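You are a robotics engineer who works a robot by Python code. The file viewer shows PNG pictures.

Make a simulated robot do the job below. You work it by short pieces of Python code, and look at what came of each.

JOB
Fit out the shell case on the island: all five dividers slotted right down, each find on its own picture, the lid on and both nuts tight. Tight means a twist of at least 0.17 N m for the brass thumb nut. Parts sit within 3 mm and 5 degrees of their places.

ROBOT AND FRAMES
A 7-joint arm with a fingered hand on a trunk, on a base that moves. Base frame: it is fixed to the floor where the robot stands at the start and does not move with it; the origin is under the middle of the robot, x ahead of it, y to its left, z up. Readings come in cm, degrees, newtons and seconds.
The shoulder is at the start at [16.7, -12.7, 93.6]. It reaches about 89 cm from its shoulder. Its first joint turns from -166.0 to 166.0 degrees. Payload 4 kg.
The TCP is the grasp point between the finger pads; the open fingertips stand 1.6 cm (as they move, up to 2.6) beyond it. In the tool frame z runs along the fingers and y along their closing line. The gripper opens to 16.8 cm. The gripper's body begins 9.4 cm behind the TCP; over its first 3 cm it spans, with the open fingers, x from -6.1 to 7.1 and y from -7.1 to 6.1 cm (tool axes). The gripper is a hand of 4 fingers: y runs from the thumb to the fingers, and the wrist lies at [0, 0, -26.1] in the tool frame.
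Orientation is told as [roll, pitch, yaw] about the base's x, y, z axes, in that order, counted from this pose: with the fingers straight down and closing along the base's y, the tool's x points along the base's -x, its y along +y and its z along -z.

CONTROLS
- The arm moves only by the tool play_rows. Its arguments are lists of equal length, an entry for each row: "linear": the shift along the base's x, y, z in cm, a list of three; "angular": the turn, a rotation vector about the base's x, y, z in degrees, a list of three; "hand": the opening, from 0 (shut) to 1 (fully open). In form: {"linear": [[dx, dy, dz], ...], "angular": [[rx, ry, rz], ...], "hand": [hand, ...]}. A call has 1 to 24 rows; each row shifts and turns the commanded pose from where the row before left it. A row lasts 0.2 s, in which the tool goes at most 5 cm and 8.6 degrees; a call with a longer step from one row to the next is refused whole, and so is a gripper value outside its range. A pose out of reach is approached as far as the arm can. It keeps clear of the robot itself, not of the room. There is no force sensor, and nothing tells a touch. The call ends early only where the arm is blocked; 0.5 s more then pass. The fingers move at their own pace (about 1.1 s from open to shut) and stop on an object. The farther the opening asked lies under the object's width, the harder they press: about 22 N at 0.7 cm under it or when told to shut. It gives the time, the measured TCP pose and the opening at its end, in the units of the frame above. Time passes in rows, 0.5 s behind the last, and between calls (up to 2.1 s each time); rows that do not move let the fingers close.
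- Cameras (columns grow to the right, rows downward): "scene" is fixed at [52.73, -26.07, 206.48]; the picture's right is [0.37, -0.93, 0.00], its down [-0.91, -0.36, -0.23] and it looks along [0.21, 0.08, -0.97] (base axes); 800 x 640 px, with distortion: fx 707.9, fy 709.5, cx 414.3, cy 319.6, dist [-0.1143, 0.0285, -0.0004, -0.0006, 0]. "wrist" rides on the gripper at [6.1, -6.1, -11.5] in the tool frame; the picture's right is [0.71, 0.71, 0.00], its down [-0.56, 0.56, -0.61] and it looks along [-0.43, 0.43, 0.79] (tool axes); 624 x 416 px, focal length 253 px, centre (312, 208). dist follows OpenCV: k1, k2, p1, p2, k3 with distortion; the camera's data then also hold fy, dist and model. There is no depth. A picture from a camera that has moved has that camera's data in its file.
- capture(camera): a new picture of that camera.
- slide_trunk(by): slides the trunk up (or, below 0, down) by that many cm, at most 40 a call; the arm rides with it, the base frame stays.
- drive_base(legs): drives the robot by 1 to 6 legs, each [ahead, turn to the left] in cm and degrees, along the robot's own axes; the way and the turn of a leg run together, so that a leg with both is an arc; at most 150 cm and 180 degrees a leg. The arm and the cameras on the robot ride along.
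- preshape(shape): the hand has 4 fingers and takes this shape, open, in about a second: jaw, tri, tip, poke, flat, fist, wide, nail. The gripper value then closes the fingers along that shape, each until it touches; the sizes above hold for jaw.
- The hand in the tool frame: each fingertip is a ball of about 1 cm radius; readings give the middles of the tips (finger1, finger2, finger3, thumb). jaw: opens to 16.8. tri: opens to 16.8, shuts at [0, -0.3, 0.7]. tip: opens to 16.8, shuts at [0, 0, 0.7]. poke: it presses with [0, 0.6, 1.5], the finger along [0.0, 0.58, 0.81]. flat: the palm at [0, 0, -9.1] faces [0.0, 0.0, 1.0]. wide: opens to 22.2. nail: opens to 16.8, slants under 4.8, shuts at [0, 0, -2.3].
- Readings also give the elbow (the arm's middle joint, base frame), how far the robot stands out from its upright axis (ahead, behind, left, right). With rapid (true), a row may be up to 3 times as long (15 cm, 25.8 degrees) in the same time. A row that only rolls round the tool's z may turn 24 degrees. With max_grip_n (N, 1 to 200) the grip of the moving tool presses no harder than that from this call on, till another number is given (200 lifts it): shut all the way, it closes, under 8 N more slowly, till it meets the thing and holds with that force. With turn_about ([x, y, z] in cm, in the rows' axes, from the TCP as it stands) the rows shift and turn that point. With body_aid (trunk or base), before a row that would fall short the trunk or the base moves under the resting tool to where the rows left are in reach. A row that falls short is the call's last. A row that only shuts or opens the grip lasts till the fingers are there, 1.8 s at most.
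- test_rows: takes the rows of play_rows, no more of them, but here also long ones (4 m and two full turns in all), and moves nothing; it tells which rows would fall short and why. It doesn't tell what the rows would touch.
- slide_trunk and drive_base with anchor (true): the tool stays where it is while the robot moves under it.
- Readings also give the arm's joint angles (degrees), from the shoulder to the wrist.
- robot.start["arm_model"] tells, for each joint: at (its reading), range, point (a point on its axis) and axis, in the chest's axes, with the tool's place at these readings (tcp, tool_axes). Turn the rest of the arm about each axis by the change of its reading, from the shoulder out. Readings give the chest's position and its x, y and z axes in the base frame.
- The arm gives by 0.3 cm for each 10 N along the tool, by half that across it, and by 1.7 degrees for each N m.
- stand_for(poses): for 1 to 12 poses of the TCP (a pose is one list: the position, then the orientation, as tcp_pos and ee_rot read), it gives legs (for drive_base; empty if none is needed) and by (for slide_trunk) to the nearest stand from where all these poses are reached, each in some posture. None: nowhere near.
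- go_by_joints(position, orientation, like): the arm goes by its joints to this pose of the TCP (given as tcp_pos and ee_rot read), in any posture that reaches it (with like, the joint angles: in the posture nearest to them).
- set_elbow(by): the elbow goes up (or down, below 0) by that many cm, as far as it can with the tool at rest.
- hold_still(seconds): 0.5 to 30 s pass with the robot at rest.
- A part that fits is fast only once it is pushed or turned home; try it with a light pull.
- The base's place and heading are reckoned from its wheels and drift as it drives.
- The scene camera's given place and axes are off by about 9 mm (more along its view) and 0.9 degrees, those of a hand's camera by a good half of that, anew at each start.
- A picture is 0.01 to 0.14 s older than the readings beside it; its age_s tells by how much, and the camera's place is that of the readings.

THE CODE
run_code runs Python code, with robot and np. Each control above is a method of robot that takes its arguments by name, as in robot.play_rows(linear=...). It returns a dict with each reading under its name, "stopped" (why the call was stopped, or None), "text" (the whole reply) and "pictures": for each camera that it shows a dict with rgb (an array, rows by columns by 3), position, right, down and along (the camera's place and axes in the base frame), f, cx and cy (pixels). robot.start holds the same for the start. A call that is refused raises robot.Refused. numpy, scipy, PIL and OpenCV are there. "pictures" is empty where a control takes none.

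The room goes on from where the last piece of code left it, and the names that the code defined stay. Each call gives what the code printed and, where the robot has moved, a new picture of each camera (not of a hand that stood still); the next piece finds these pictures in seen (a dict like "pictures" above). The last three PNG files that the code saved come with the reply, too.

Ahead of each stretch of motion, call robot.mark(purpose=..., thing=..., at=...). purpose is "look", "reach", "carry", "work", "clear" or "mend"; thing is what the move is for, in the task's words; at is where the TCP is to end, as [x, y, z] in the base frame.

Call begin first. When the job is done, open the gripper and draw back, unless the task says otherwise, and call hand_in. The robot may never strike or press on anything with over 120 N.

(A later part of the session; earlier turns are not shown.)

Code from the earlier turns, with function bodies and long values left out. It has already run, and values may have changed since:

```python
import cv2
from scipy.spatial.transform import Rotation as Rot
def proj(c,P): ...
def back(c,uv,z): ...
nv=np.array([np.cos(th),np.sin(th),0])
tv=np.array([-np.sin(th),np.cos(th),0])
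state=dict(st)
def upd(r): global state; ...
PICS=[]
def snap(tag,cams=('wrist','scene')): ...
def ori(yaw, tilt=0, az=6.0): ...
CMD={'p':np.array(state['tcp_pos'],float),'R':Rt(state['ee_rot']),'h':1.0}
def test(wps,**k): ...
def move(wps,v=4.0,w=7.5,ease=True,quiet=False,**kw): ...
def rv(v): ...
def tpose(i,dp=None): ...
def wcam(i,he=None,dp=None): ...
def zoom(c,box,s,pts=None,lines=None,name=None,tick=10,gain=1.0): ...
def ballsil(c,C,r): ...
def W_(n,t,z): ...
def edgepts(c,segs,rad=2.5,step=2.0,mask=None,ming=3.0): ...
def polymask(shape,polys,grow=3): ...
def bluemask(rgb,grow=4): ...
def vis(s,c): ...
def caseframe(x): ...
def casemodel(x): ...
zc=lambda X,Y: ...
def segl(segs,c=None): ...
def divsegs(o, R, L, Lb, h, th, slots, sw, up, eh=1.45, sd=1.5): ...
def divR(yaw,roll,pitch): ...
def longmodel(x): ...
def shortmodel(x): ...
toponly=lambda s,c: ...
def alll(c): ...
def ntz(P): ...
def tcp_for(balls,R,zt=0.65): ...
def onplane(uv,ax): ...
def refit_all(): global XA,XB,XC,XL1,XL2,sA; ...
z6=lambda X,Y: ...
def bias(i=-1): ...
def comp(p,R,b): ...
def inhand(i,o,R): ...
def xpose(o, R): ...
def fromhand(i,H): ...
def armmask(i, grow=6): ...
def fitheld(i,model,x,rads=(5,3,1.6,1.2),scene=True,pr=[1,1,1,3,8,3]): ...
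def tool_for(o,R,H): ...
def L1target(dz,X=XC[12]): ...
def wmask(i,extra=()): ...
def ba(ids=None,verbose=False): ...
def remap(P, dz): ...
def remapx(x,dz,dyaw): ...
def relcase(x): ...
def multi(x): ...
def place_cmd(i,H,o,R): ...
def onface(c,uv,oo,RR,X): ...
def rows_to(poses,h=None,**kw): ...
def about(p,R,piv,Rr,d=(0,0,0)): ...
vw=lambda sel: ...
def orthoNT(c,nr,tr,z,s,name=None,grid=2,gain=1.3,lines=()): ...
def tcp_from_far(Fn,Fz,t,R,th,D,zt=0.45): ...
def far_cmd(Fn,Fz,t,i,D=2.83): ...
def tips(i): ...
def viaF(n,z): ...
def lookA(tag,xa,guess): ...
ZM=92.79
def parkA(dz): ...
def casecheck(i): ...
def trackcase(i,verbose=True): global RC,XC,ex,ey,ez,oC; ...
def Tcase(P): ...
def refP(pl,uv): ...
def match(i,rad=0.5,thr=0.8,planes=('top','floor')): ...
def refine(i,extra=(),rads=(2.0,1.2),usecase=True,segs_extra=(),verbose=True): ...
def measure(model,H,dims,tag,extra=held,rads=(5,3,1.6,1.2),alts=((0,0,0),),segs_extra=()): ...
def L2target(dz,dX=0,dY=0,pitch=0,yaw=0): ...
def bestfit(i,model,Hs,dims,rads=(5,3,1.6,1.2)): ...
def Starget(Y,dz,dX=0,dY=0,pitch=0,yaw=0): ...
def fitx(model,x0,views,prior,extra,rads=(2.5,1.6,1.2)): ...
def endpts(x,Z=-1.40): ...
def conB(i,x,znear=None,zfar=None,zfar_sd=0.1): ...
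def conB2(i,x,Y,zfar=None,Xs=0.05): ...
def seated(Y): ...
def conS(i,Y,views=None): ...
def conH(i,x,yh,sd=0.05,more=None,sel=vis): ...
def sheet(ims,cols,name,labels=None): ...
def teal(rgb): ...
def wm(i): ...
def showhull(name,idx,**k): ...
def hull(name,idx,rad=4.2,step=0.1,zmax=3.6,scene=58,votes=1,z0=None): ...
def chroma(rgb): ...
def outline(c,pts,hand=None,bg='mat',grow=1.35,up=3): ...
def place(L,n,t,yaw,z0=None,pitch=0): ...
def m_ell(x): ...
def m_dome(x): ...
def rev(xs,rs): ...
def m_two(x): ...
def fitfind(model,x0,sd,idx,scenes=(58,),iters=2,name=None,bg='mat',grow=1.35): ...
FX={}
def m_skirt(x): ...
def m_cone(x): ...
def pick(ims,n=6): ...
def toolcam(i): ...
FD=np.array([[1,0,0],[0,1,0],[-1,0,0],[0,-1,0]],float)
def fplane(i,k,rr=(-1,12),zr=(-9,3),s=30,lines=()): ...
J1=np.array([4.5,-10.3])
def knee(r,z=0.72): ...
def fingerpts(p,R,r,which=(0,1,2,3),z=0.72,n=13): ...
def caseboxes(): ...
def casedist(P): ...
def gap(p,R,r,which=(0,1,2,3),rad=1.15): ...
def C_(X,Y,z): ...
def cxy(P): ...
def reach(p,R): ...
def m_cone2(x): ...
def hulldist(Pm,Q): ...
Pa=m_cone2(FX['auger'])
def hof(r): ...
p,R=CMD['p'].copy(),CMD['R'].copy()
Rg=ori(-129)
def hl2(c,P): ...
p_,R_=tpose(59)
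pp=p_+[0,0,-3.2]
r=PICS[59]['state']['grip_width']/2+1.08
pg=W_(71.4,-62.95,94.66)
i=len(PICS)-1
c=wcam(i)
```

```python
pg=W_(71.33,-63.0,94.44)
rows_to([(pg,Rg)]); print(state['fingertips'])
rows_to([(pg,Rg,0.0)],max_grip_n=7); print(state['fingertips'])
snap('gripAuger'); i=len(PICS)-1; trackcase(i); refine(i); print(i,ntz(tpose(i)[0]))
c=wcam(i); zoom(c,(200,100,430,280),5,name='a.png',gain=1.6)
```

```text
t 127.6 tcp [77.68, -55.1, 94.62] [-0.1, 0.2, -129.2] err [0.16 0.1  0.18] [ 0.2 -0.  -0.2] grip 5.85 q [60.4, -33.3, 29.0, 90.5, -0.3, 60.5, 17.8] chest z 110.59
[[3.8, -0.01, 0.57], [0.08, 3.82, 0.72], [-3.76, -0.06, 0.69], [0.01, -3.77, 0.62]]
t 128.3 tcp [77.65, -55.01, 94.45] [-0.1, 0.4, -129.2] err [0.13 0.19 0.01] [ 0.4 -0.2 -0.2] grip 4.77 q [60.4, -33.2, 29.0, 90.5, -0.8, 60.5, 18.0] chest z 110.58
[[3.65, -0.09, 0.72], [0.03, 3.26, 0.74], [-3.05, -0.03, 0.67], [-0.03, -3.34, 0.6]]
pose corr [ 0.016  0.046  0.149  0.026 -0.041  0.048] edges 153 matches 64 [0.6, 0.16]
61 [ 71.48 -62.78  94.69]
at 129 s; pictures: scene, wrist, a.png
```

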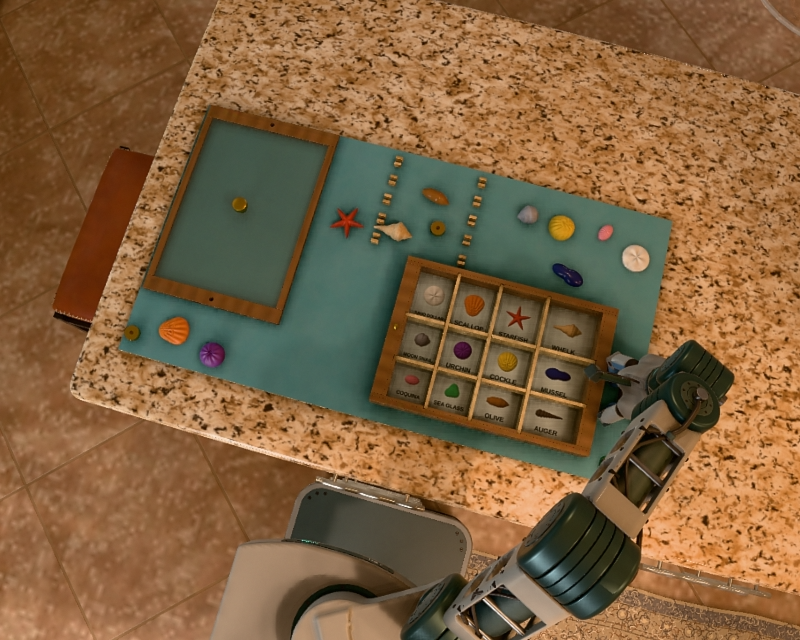

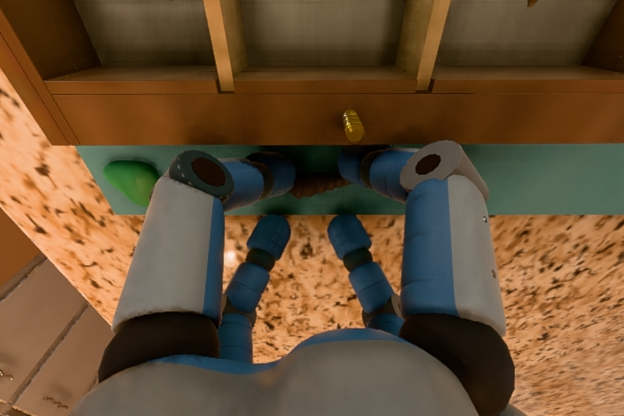

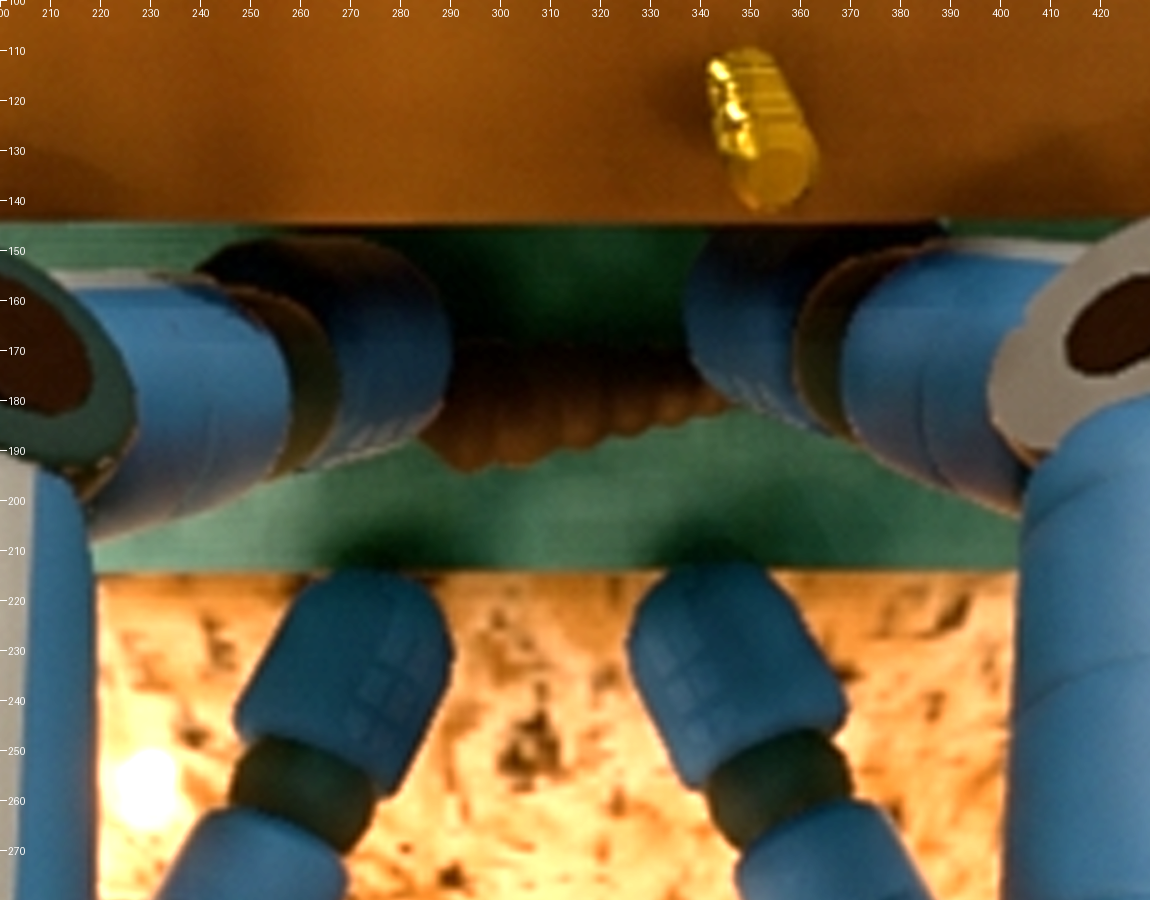

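```python
r=upd(robot.hold_still(seconds=0.6)); print(state['time_s'],state['tcp_pos'],state['grip_width'],state['fingertips'])
snap('gripAuger2'); i=len(PICS)-1; refine(i); print(i,ntz(tpose(i)[0]))
c=wcam(i); zoom(c,(200,100,430,280),5,name='a.png',gain=1.6)
```

```text
129.6 [77.58, -55.01, 94.69] 3.13 [[3.7, -0.02, 0.73], [0.03, 3.11, 0.71], [-3.1, 0.0, 0.73], [-0.02, -1.7, 0.77]]
pose corr [-0.011  0.005  0.044 -0.06   0.003  0.007] edges 162 matches 67 [0.47, 0.16]
62 [ 71.4  -62.86  94.65]
at 130 s; pictures: scene, wrist, a.png
```

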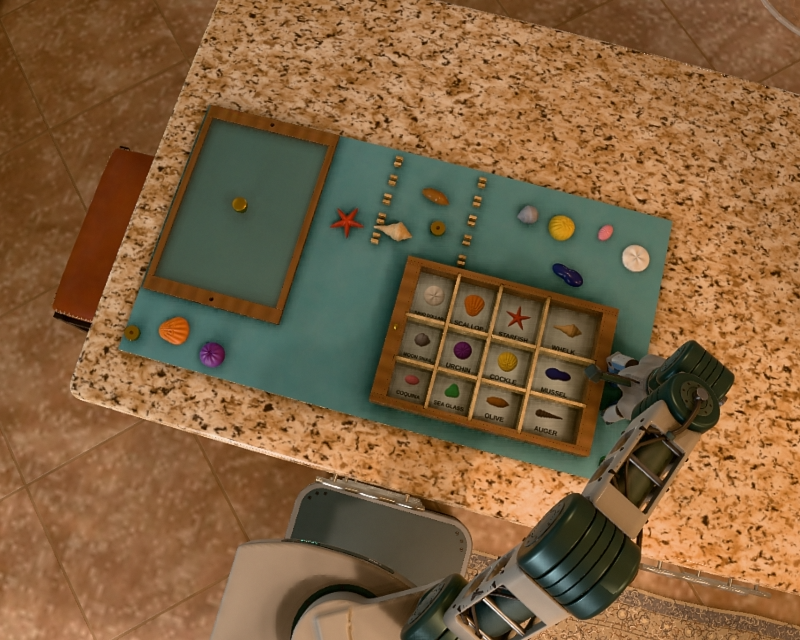

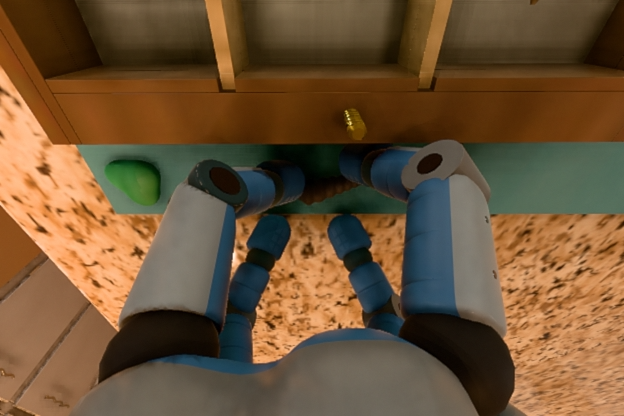

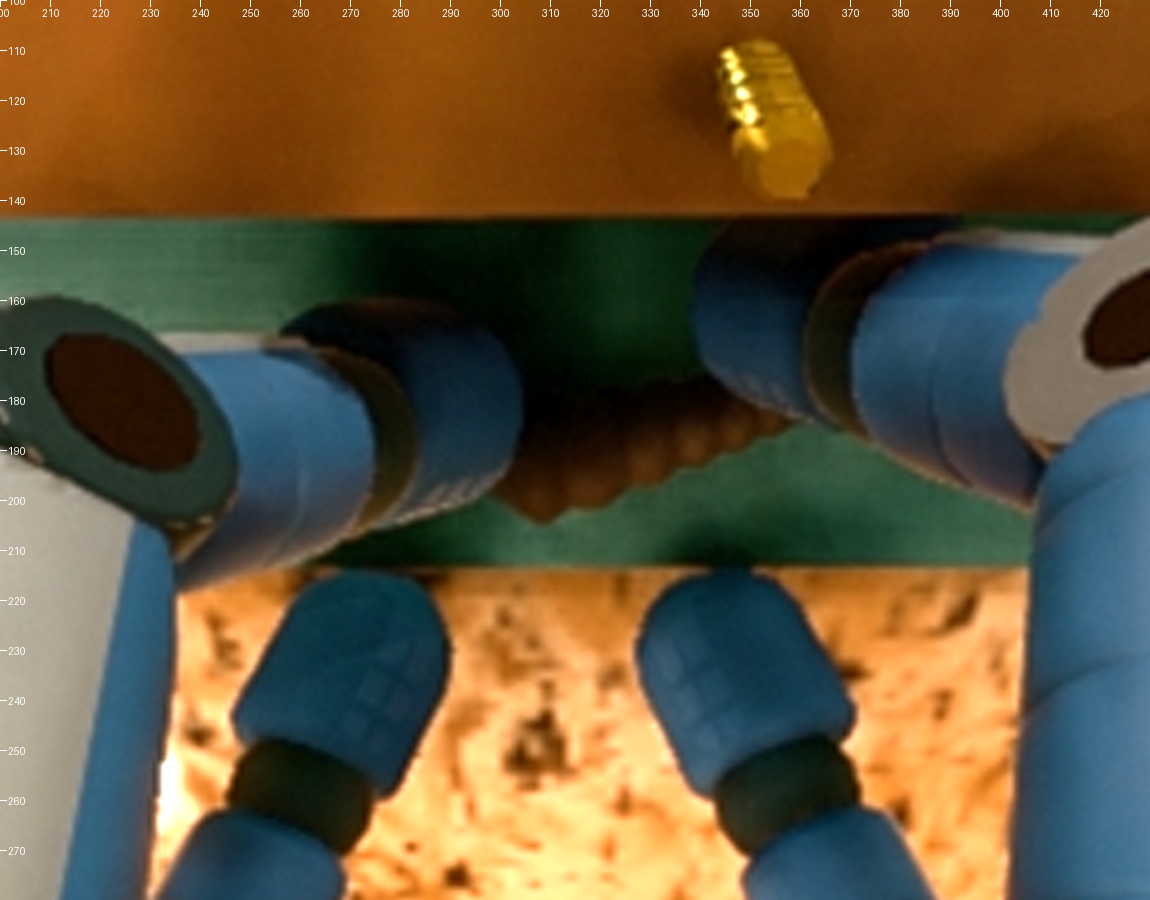

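```python
pg=W_(71.4,-62.95,94.80)
rows_to([(pg,Rg,0.0)]*1+[(pg,Rg,0.0)]*4); print(state['fingertips'])
snap('gripAuger3'); i=len(PICS)-1; refine(i); print(i,ntz(tpose(i)[0]))
c=wcam(i); zoom(c,(200,100,430,280),5,name='a.png',gain=1.6)
```

```text
t 131.1 tcp [77.65, -55.0, 94.71] [-0.2, 0.0, -129.3] err [ 0.06  0.14 -0.09] [ 0.1  0.2 -0.3] grip 0.72 q [60.2, -33.2, 28.9, 90.3, -0.1, 61.0, 17.6] chest z 110.58
[[2.39, -0.03, 0.66], [0.01, 2.14, 0.81], [-1.98, 0.01, 0.81], [0.0, -0.59, 0.69]]
pose corr [-0.046 -0.032  0.077 -0.039 -0.014  0.009] edges 179 matches 69 [0.36, 0.16]
63 [ 71.44 -62.89  94.8 ]
at 131 s; pictures: scene, wrist, a.png
```

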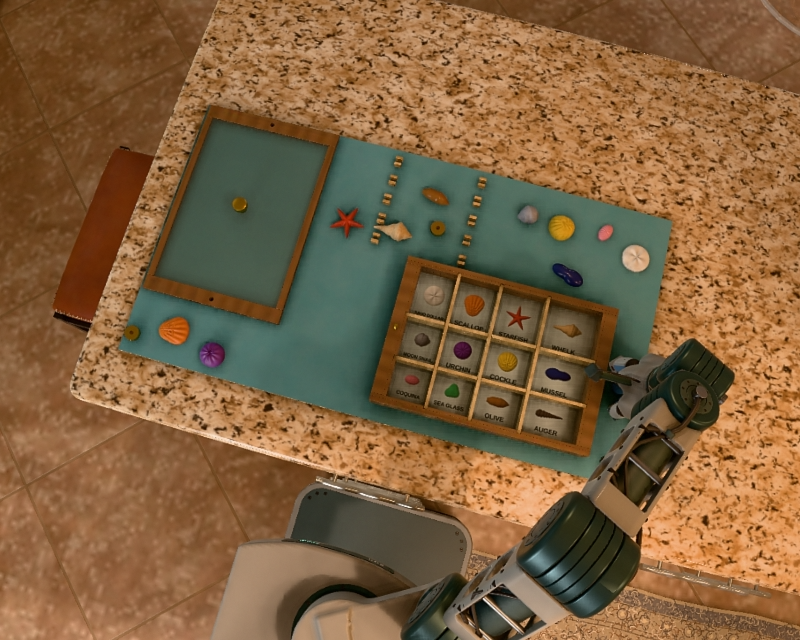

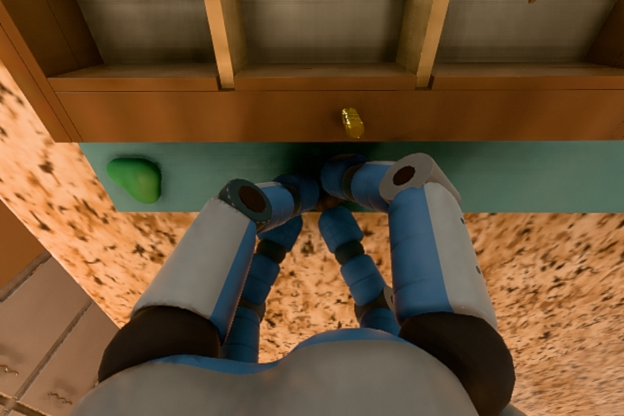

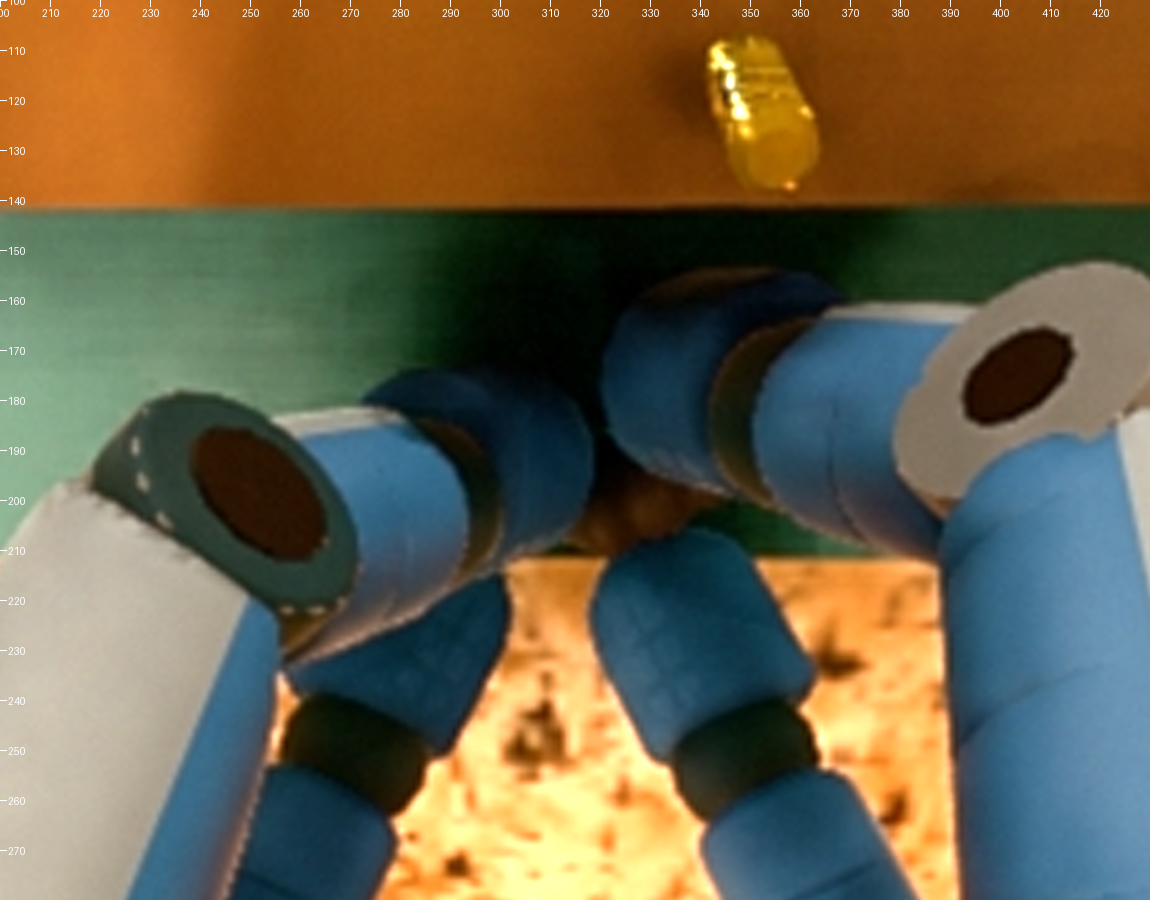

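```python
r=upd(robot.hold_still(seconds=0.6)); print(state['time_s'],state['tcp_pos'],state['grip_width'],state['fingertips'])
snap('gripAuger4'); i=len(PICS)-1; refine(i); print(i,ntz(tpose(i)[0]))
c=wcam(i); zoom(c,(230,130,400,260),6,name='a.png',gain=2)
```

```text
131.7 [77.65, -54.96, 94.73] 0.22 [[1.69, 0.06, 0.78], [-0.01, 2.27, 0.72], [-1.41, -0.02, 0.84], [0.0, -0.59, 0.69]]
pose corr [-0.056 -0.031  0.071 -0.049 -0.027 -0.015] edges 174 matches 69 [0.45, 0.15]
64 [ 71.43 -62.84  94.81]
at 132 s; pictures: scene, wrist, a.png
```

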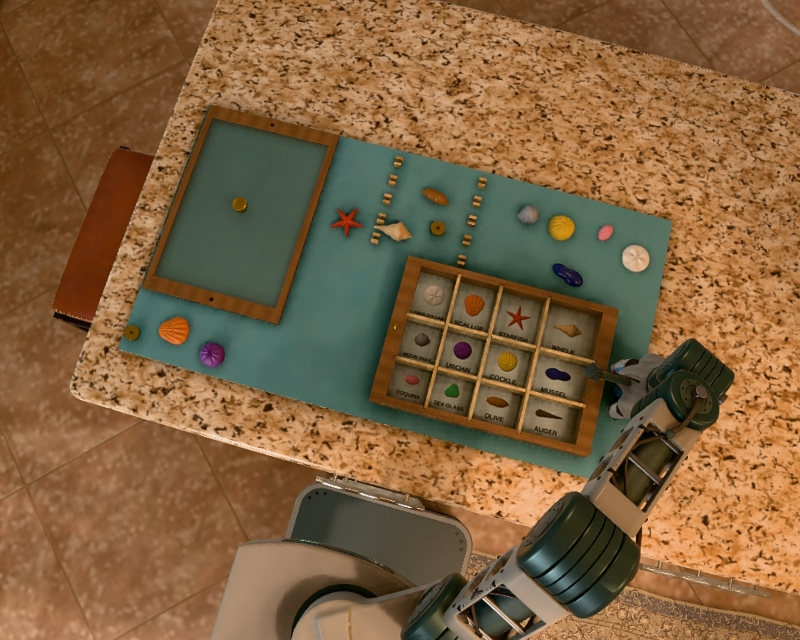

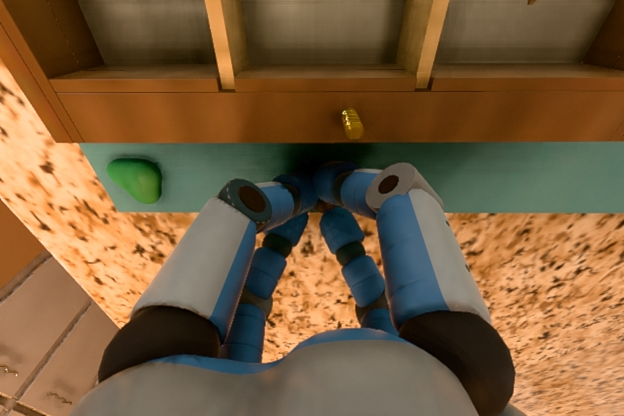

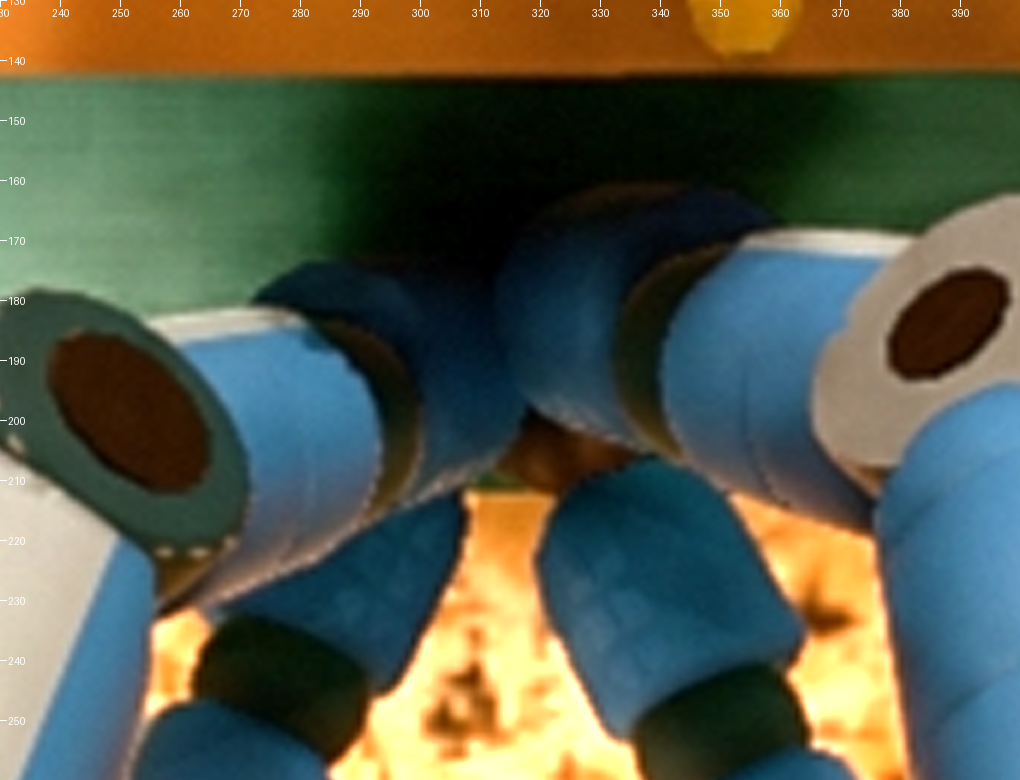

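```python
robot.mark(purpose='carry',thing='auger',at=C_(-7.3,-9.5,97).round(1).tolist())
rows_to([(pg+[0,0,z],Rg,0.0) for z in (0.2,0.7,1.5,2.3)]); print(state['fingertips'])
snap('liftAuger'); i=len(PICS)-1; refine(i); print(i,ntz(tpose(i)[0]))
c=wcam(i); zoom(c,(230,130,400,260),6,name='a.png',gain=2)
```

```text
t 133.0 tcp [77.49, -55.17, 97.01] [-0.2, 0.0, -129.3] err [-0.1  -0.03 -0.09] [ 0.1  0.2 -0.3] grip 0.0 q [62.1, -35.6, 27.8, 87.3, 0.0, 65.1, 18.1] chest z 110.58
[[1.29, 0.06, 0.86], [0.04, 1.15, 0.19], [-1.2, -0.03, 0.88], [0.0, -0.59, 0.69]]
pose corr [-0.064  0.03   0.049 -0.05  -0.025 -0.006] edges 117 matches 90 [0.4, 0.21]
65 [ 71.3  -62.98  97.08]
at 133 s; pictures: scene, wrist, a.png
```

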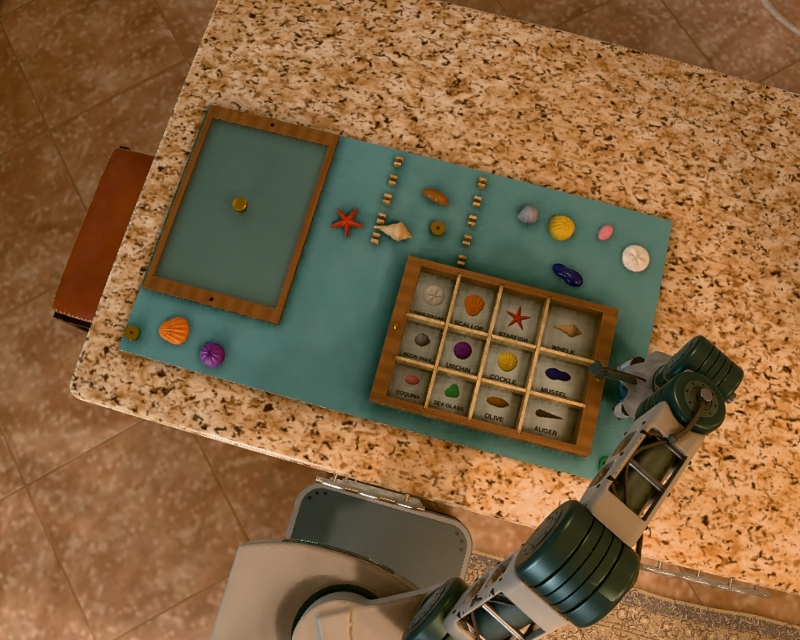

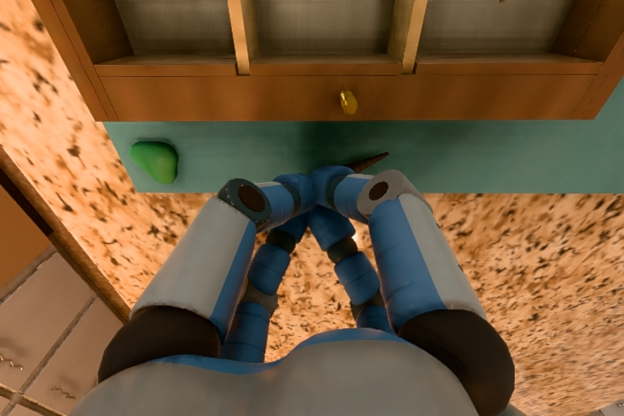

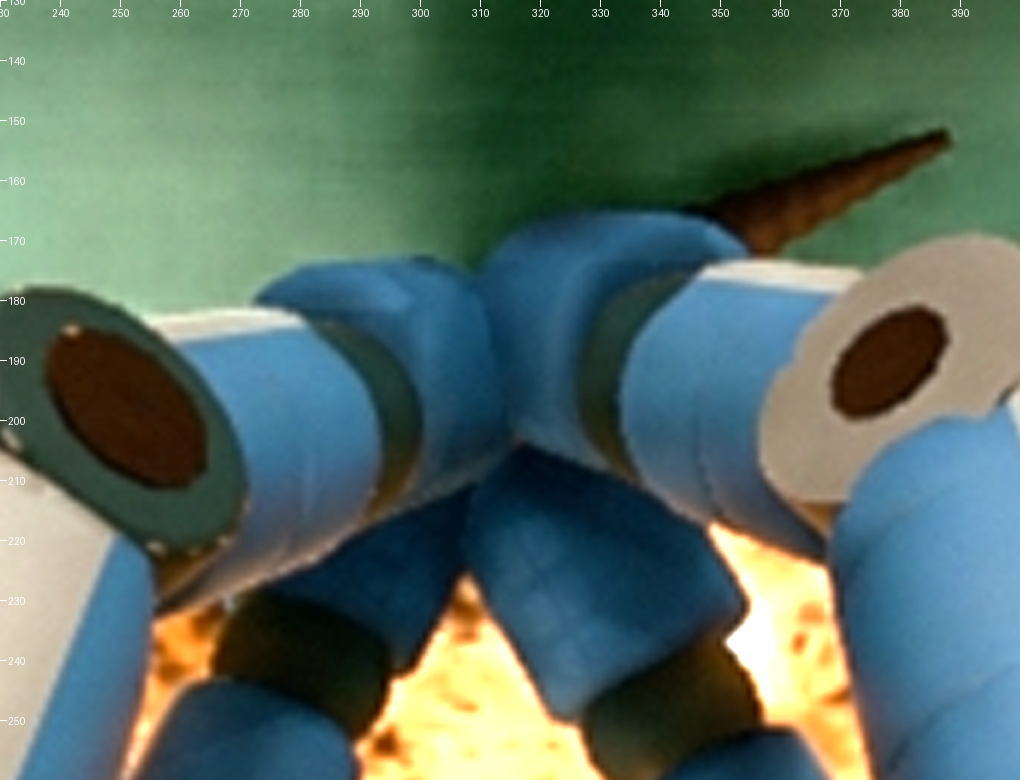

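```python
ph=W_(72.3,-63.2,101.8); Rn=ori(-152)
robot.mark(purpose='mend',thing='auger',at=ph.round(1).tolist())
move([(ph,Rn,0.2)],quiet=True,max_grip_n=10)
r=upd(robot.preshape(shape='nail')); print(r['text']); CMD['h']=1.0
snap('nailOpen'); i=len(PICS)-1; print(i)
```

```text
time_s: 135.3
tcp_pos: [78.63, -55.23, 101.84]
ee_rot: [-0.3, 0.1, -151.9]
grip_width: 16.8
shape: nail
fingertips: [[11.95, 0.02, -0.92], [-0.05, 9.1, 0.87], [-11.52, 0.05, -0.5], [0.02, -9.18, 0.67]]
joint angles: [57.2, -29.2, 25.4, 81.3, -0.6, 73.2, 39.9]
elbow: [52.19, -44.63, 132.6]
trunk travel left (down, up): [-58.9, 0.1]
robot x, y, heading: [22.57, -26.68, 5.6]
stands out: [65.7, 26.1, 26.7, 43.9]
chest position: [22.59, -26.38, 110.58]
chest axes: [[0.9956, 0.0935, 0.0], [-0.0935, 0.9956, 0.0001], [0.0, -0.0001, 1.0]]
66
at 135 s; pictures: scene, wrist
```

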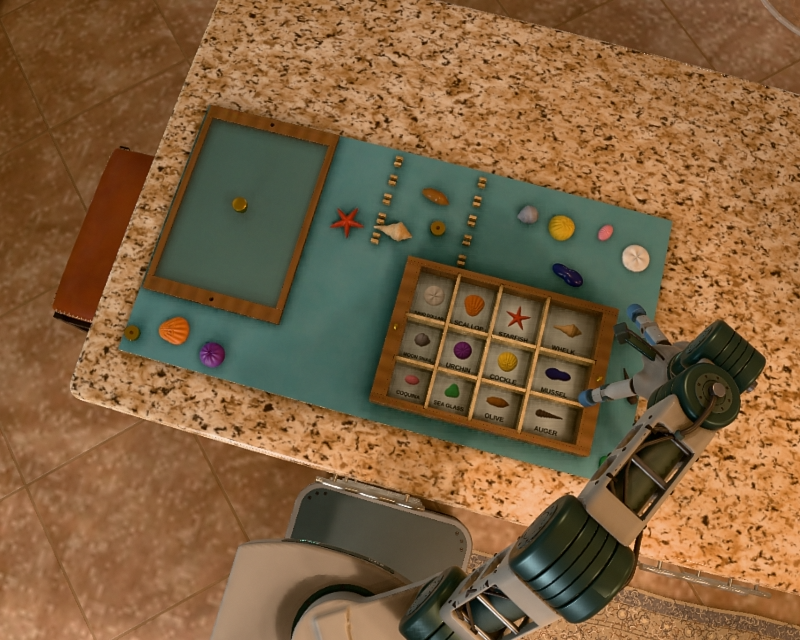

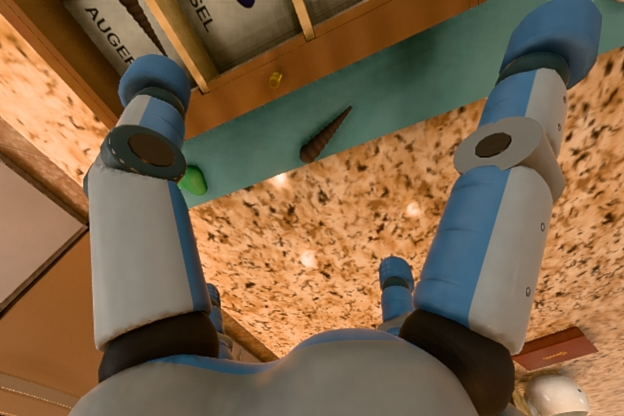

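```python
rows_to([(ph,Rn,0.165)]); print(state['grip_width'],state['fingertips'])
snap('nail28'); i=len(PICS)-1; print(i,PICS[i]['state']['fingertips'],PICS[i]['state']['grip_width'])
```

```text
t 138.2 tcp [78.64, -55.23, 101.83] [-0.3, 0.1, -151.9] err [0.13 0.07 0.03] [0.3 0.1 0.1] grip 2.8 q [57.2, -29.2, 25.4, 81.3, -0.6, 73.2, 39.9] chest z 110.58
2.8 [[12.25, -0.01, -1.18], [-0.09, 2.28, -2.38], [-12.39, -0.06, -1.2], [-0.04, -2.37, -2.46]]
67 [[12.25, -0.01, -1.18], [-0.09, 2.28, -2.38], [-12.39, -0.06, -1.2], [-0.04, -2.37, -2.46]] 2.8
at 138 s; pictures: scene, wrist
```

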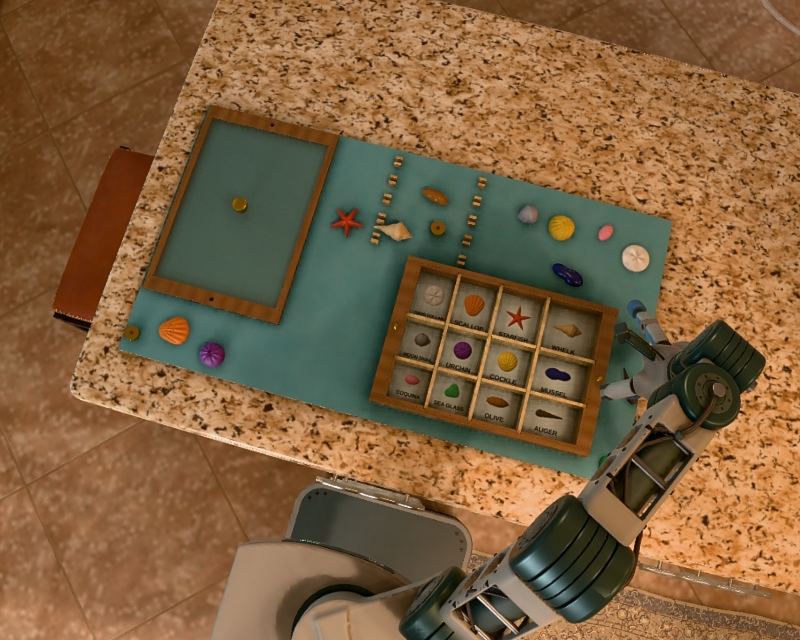

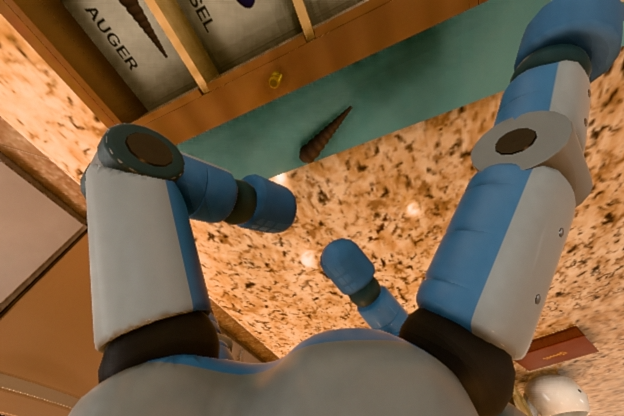

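```python
refine(66); refine(67)
xa=FX['auger'].copy()
A=back(wcam(66),(351,106),ZM+0.1); B=back(wcam(66),(308,154),ZM+0.4); print(ntz(A),ntz(B))
d=(A-B); yaw=np.degrees(np.arctan2(d@tv,d@nv)); cen=A-d/np.linalg.norm(d)*2.97
xa[:3]=[cen@nv,cen@tv,yaw]; print(xa[:3])
c=wcam(66); zoom(c,(270,80,390,190),8,lines=[(hl2(c,m_cone2(xa)),'yellow'),([W_(60,-64.3,ZM),W_(80,-64.3,ZM)],'cyan')],name='a.png',gain=1.5)
c=wcam(67); sheet([zoom(c,(170,140,410,340),4,gain=1.6),zoom(wcam(66),(490,0,624,130),6,gain=1.6)],2,'b.png')
```

```text
pose corr [-0.099  0.013 -0.022 -0.102 -0.023 -0.011] edges 112 matches 153 [0.19, 0.09]
pose corr [-0.102  0.013 -0.021 -0.108 -0.018 -0.012] edges 117 matches 129 [0.2, 0.09]
[ 76.75 -61.29  92.89] [ 72.07 -63.62  93.19]
[ 74.09502948 -62.6149588   26.52262583]
at 138 s; pictures: a.png, b.png
```

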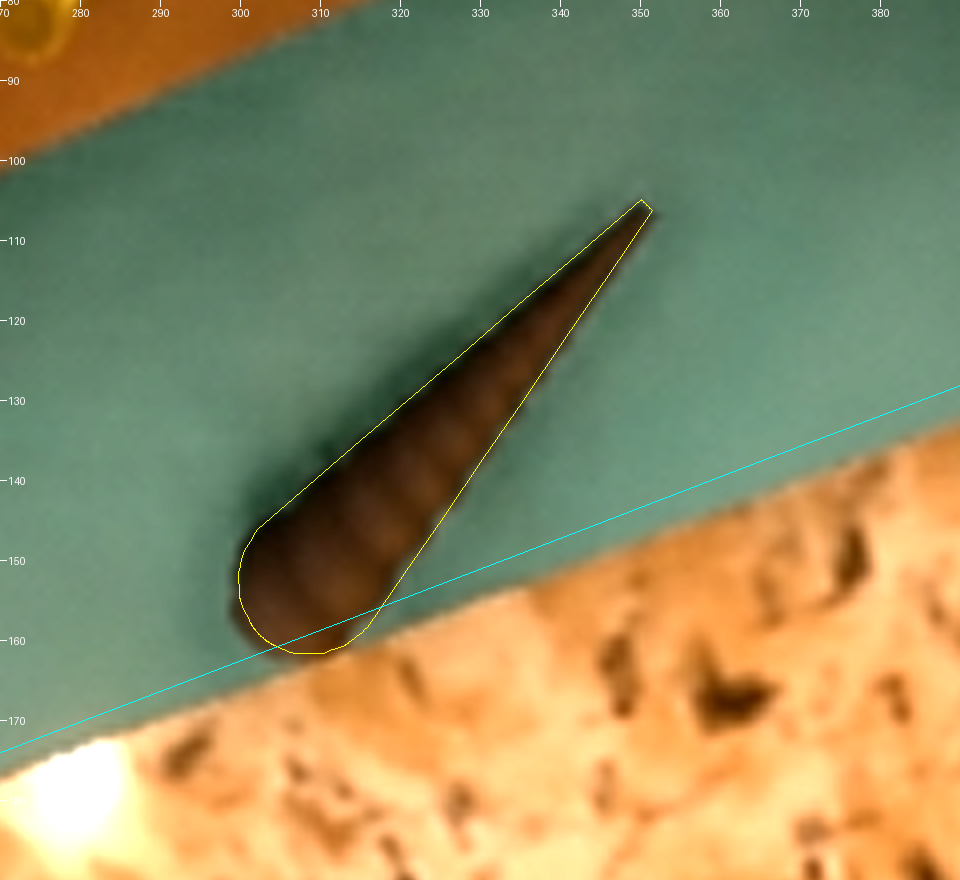

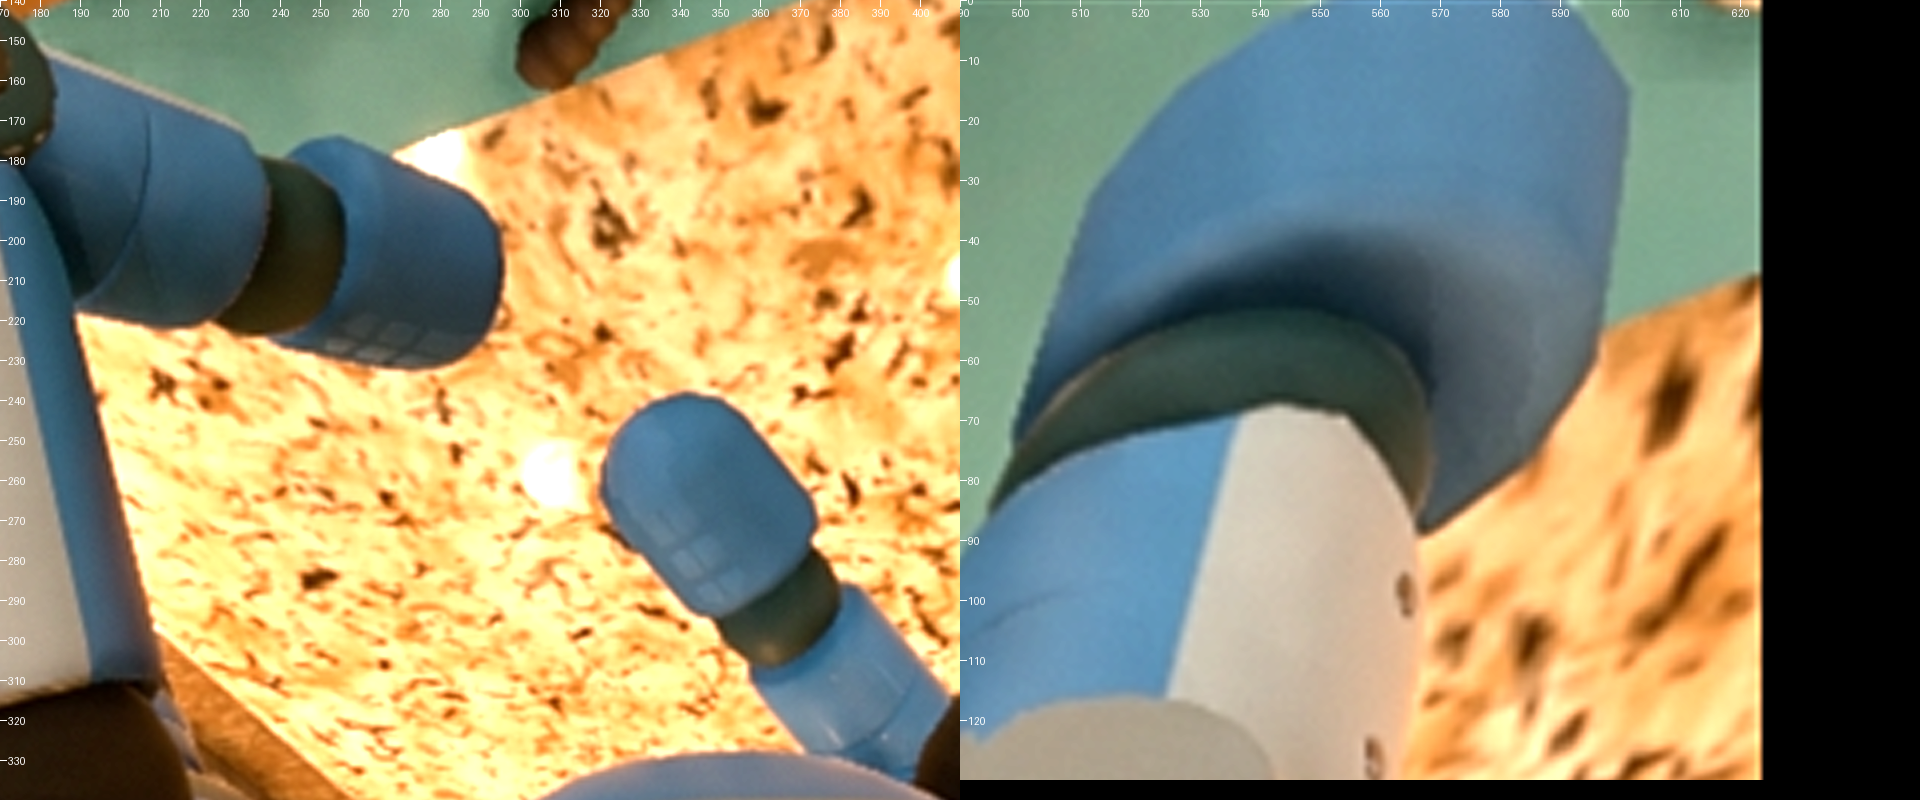

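```python
def hd(a): a=np.radians(a); return np.cos(a)*nv+np.sin(a)*tv
def handpts(p,R,r,shape='tip'):
    if shape=='jaw': return fingerpts(p,R,r,n=25)
    Q=np.linspace([12.35,-1.2],J1,40); O=[np.outer(Q[:,0],FD[k])+np.outer(Q[:,1],[0,0,1]) for k in (0,2)]
    return np.concatenate([fingerpts(p,R,r,(1,3),n=25),p+np.concatenate(O)@R.T])
def gap2(p,R,r,shape='tip',rad=1.2): return casedist(handpts(p,R,r,shape)).min()-rad
xa[:3]=[74.07,-62.66,26.5]; Pa=m_cone2(xa)
u=hd(17); w=hd(107)
Ra=rv(u*9)@ori(17+6-180); print('z axis',Ra[:,2].round(2),'w',w.round(2),(Ra[:,1]).round(2))
G=W_(72.5,-63.47,0)-0.6*w; G[2]=ZM+1.24-1.55*np.sin(np.radians(9))
pa=G-Ra[:,2]*0.72
for r in (2.75,2.2,1.55):
    T=fingerpts(pa,Ra,r,(1,3),n=2)[::2]; print(r,[ntz(t) for t in T],'wall %.2f'%gap2(pa,Ra,r),(hulldist(Pa,T)-1.08).round(2))
print([ntz(t) for t in handpts(pa,Ra,2)[[50,90]]])
print(reach(pa,Ra)['text'][:80])
for yw in (-255,-260,-264): print(yw,robot.test_rows(linear=[[0,0,0],(C_(-7.3,-9.2,97)-CMD['p']).tolist()],angular=[[0,0,-50],[0,0,yw+152+50]],hand=[.2,.2])['text'][:100])
```

```text
z axis [-0.06  0.14 -0.99] w [-0.39  0.92  0.  ] [ 0.39 -0.91 -0.16]
2.75 [array([ 73.47, -66.64,  93.36]), array([ 71.88, -61.45,  94.22])] wall 1.32 [1.44 0.55]
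2.2 [array([ 73.31, -66.12,  93.44]), array([ 72.04, -61.97,  94.13])] wall 1.67 [0.9  0.04]
1.55 [array([ 73.12, -65.51,  93.55]), array([ 72.23, -62.58,  94.03])] wall 1.79 [ 0.29 -0.54]
[array([ 84.57, -60.72,  95.68]), array([ 60.95, -67.94,  95.68])]
every row is in reach
fingertips at the last pose, as now bent (base frame): [[9
-255 every row is in reach
fingertips at the last pose, as now bent (base frame): [[73.7, -54.3, 98.2], [
-260 every row is in reach
fingertips at the last pose, as now bent (base frame): [[72.6, -54.5, 98.2], [
-264 every row is in reach
fingertips at the last pose, as now bent (base frame): [[71.8, -54.6, 98.2], [
at 138 s; pictures: scene, wrist
```

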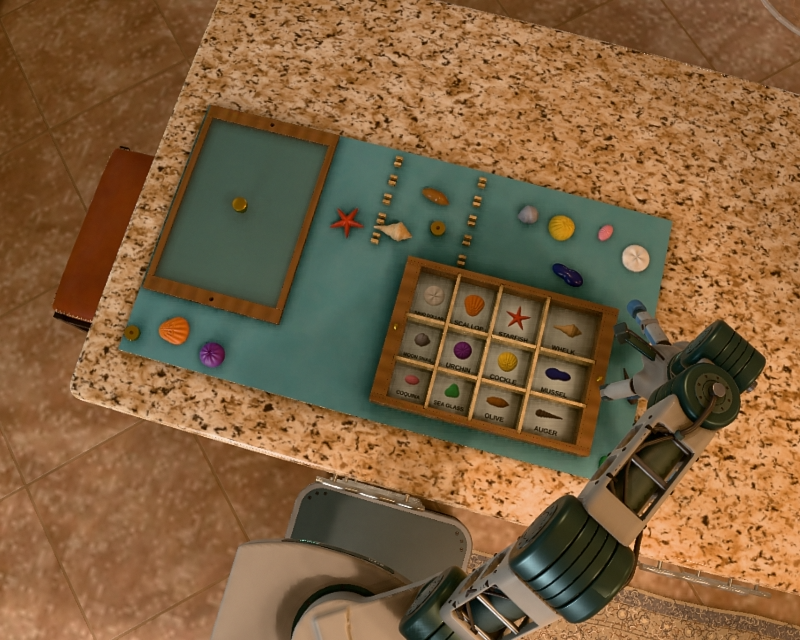

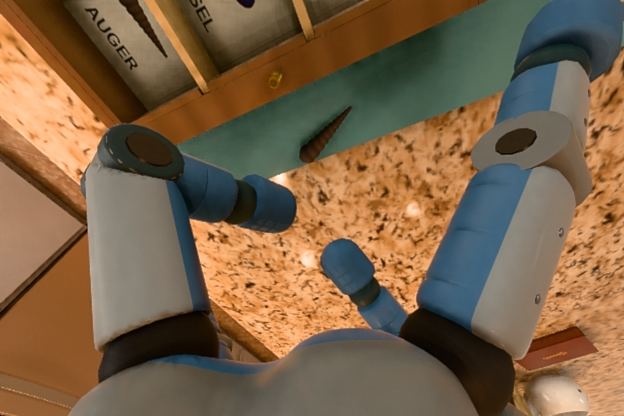

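```python
robot.mark(purpose='reach',thing='auger',at=pa.round(1).tolist())
upd(robot.preshape(shape='tip')); CMD['h']=1.0
h=hof(2.75); p0=CMD['p'].copy(); R0_=CMD['R'].copy()
def slerp(A,B,f): return Rot.from_rotvec(f*Rot.from_matrix(B@A.T).as_rotvec()).as_matrix()@A
p1=pa+[0,0,5.5]
rows=[(p0+(p1-p0)*f,slerp(R0_,Ra,f),h) for f in (0.1,0.25,0.45,0.65,0.85,1.0)]+[(pa+[0,0,z],Ra,h) for z in (4.6,3.5,2.4,1.7)]
rows_to(rows)
snap('preAuger2'); i=len(PICS)-1; refine(i); print(i,ntz(tpose(i)[0]),ntz(CMD['p']),PICS[i]['state']['fingertips'])
c=wcam(i); zoom(c,(200,100,430,280),5,lines=[(hl2(c,Pa),'yellow')]+[ballsil(c,T,1.08) for T in tips(i)[1::2]],name='a.png',gain=1.5)
```

```text
t 141.6 tcp [78.93, -56.06, 96.12] [-8.9, 0.1, -156.8] err [-0.09  0.14 -0.08] [-0.1 -0.1  0.2] grip 3.32 q [53.5, -17.2, 37.3, 74.9, -19.6, 74.2, 54.5] chest z 110.58
pose corr [ 0.066  0.027  0.021 -0.04   0.079 -0.061] edges 87 matches 56 [0.42, 0.15]
68 [ 72.74 -64.04  96.12] [ 72.71 -64.15  96.2 ] [[12.18, -0.04, -1.1], [-0.03, 2.36, 0.45], [-12.27, 0.06, -1.19], [0.01, -2.29, 0.63]]
at 142 s; pictures: scene, wrist, a.png
```

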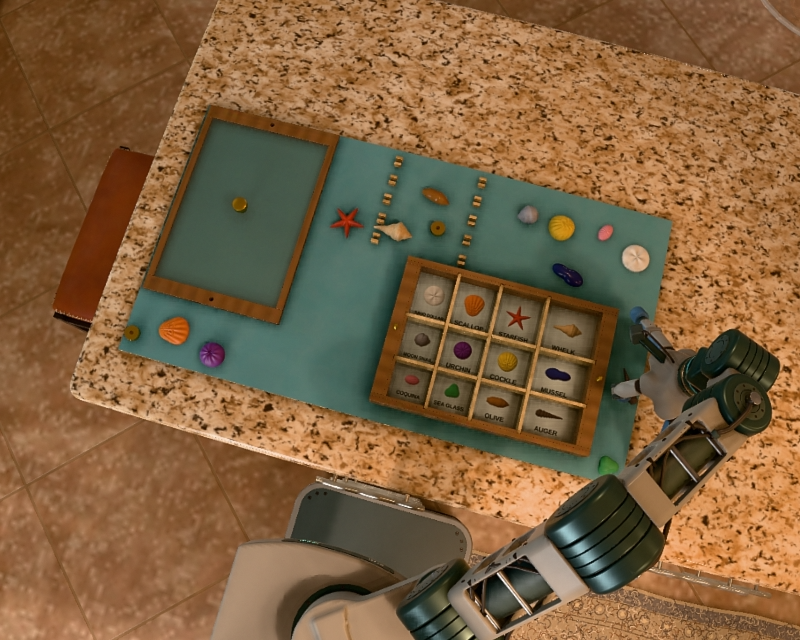

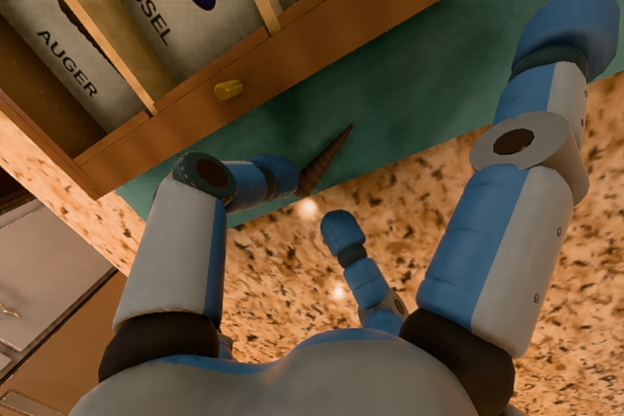

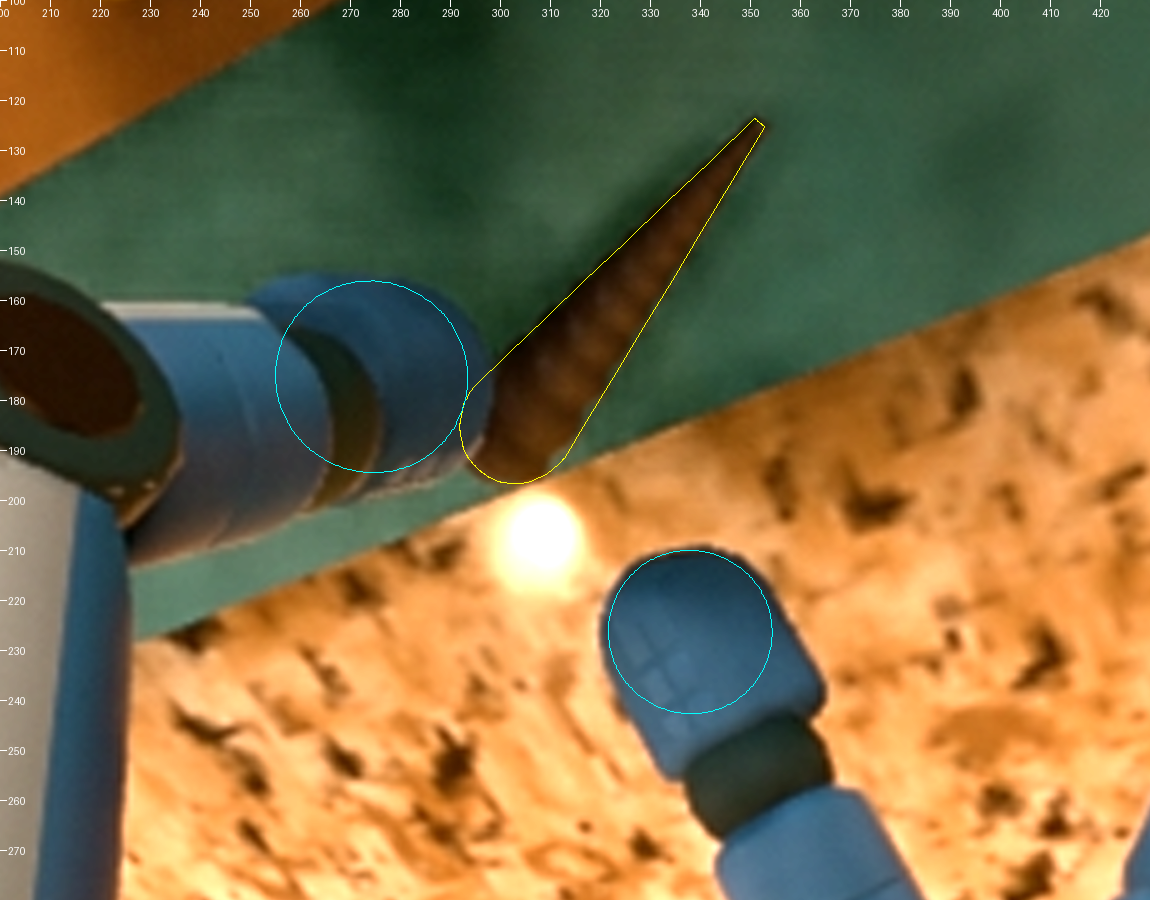

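```python
pa2=pa+[0,0,0.05]
rows_to([(pa2+[0,0,z],Ra) for z in (0.9,0.3,0)]); print(state['fingertips'])
rows_to([(pa2,Ra,0.0)],max_grip_n=8); print(state['fingertips'])
snap('gripAuger5'); i=len(PICS)-1; refine(i); print(i,ntz(tpose(i)[0]),PICS[i]['state']['fingertips'],PICS[i]['state']['grip_width'])
c=wcam(i); zoom(c,(230,120,400,270),6,name='a.png',gain=1.8)
```

```text
t 142.7 tcp [78.91, -56.07, 94.53] [-8.8, 0.1, -156.9] err [-0.11  0.13 -0.02] [-0.1 -0.2  0.1] grip 3.2 q [56.5, -21.5, 39.1, 75.1, -17.8, 72.1, 53.8] chest z 110.58
[[12.35, 0.01, -1.22], [-0.01, 2.57, 0.68], [-12.45, 0.03, -1.27], [0.0, -2.62, 0.7]]
t 144.4 tcp [78.89, -56.07, 94.53] [-8.8, 0.1, -156.9] err [-0.13  0.13 -0.02] [-0.1 -0.2  0.1] grip 0.8 q [56.5, -21.6, 39.0, 75.2, -17.8, 72.0, 53.8] chest z 110.58
[[11.16, 0.0, -0.34], [-0.01, 1.42, 0.67], [-11.19, 0.05, -0.27], [0.04, -1.25, 0.74]]
pose corr [ 0.045 -0.01   0.009 -0.023  0.076 -0.042] edges 87 matches 44 [0.49, 0.25]
69 [ 72.74 -64.11  94.53] [[11.16, 0.0, -0.34], [-0.01, 1.42, 0.67], [-11.19, 0.05, -0.27], [0.04, -1.25, 0.74]] 0.8
at 144 s; pictures: scene, wrist, a.png
```

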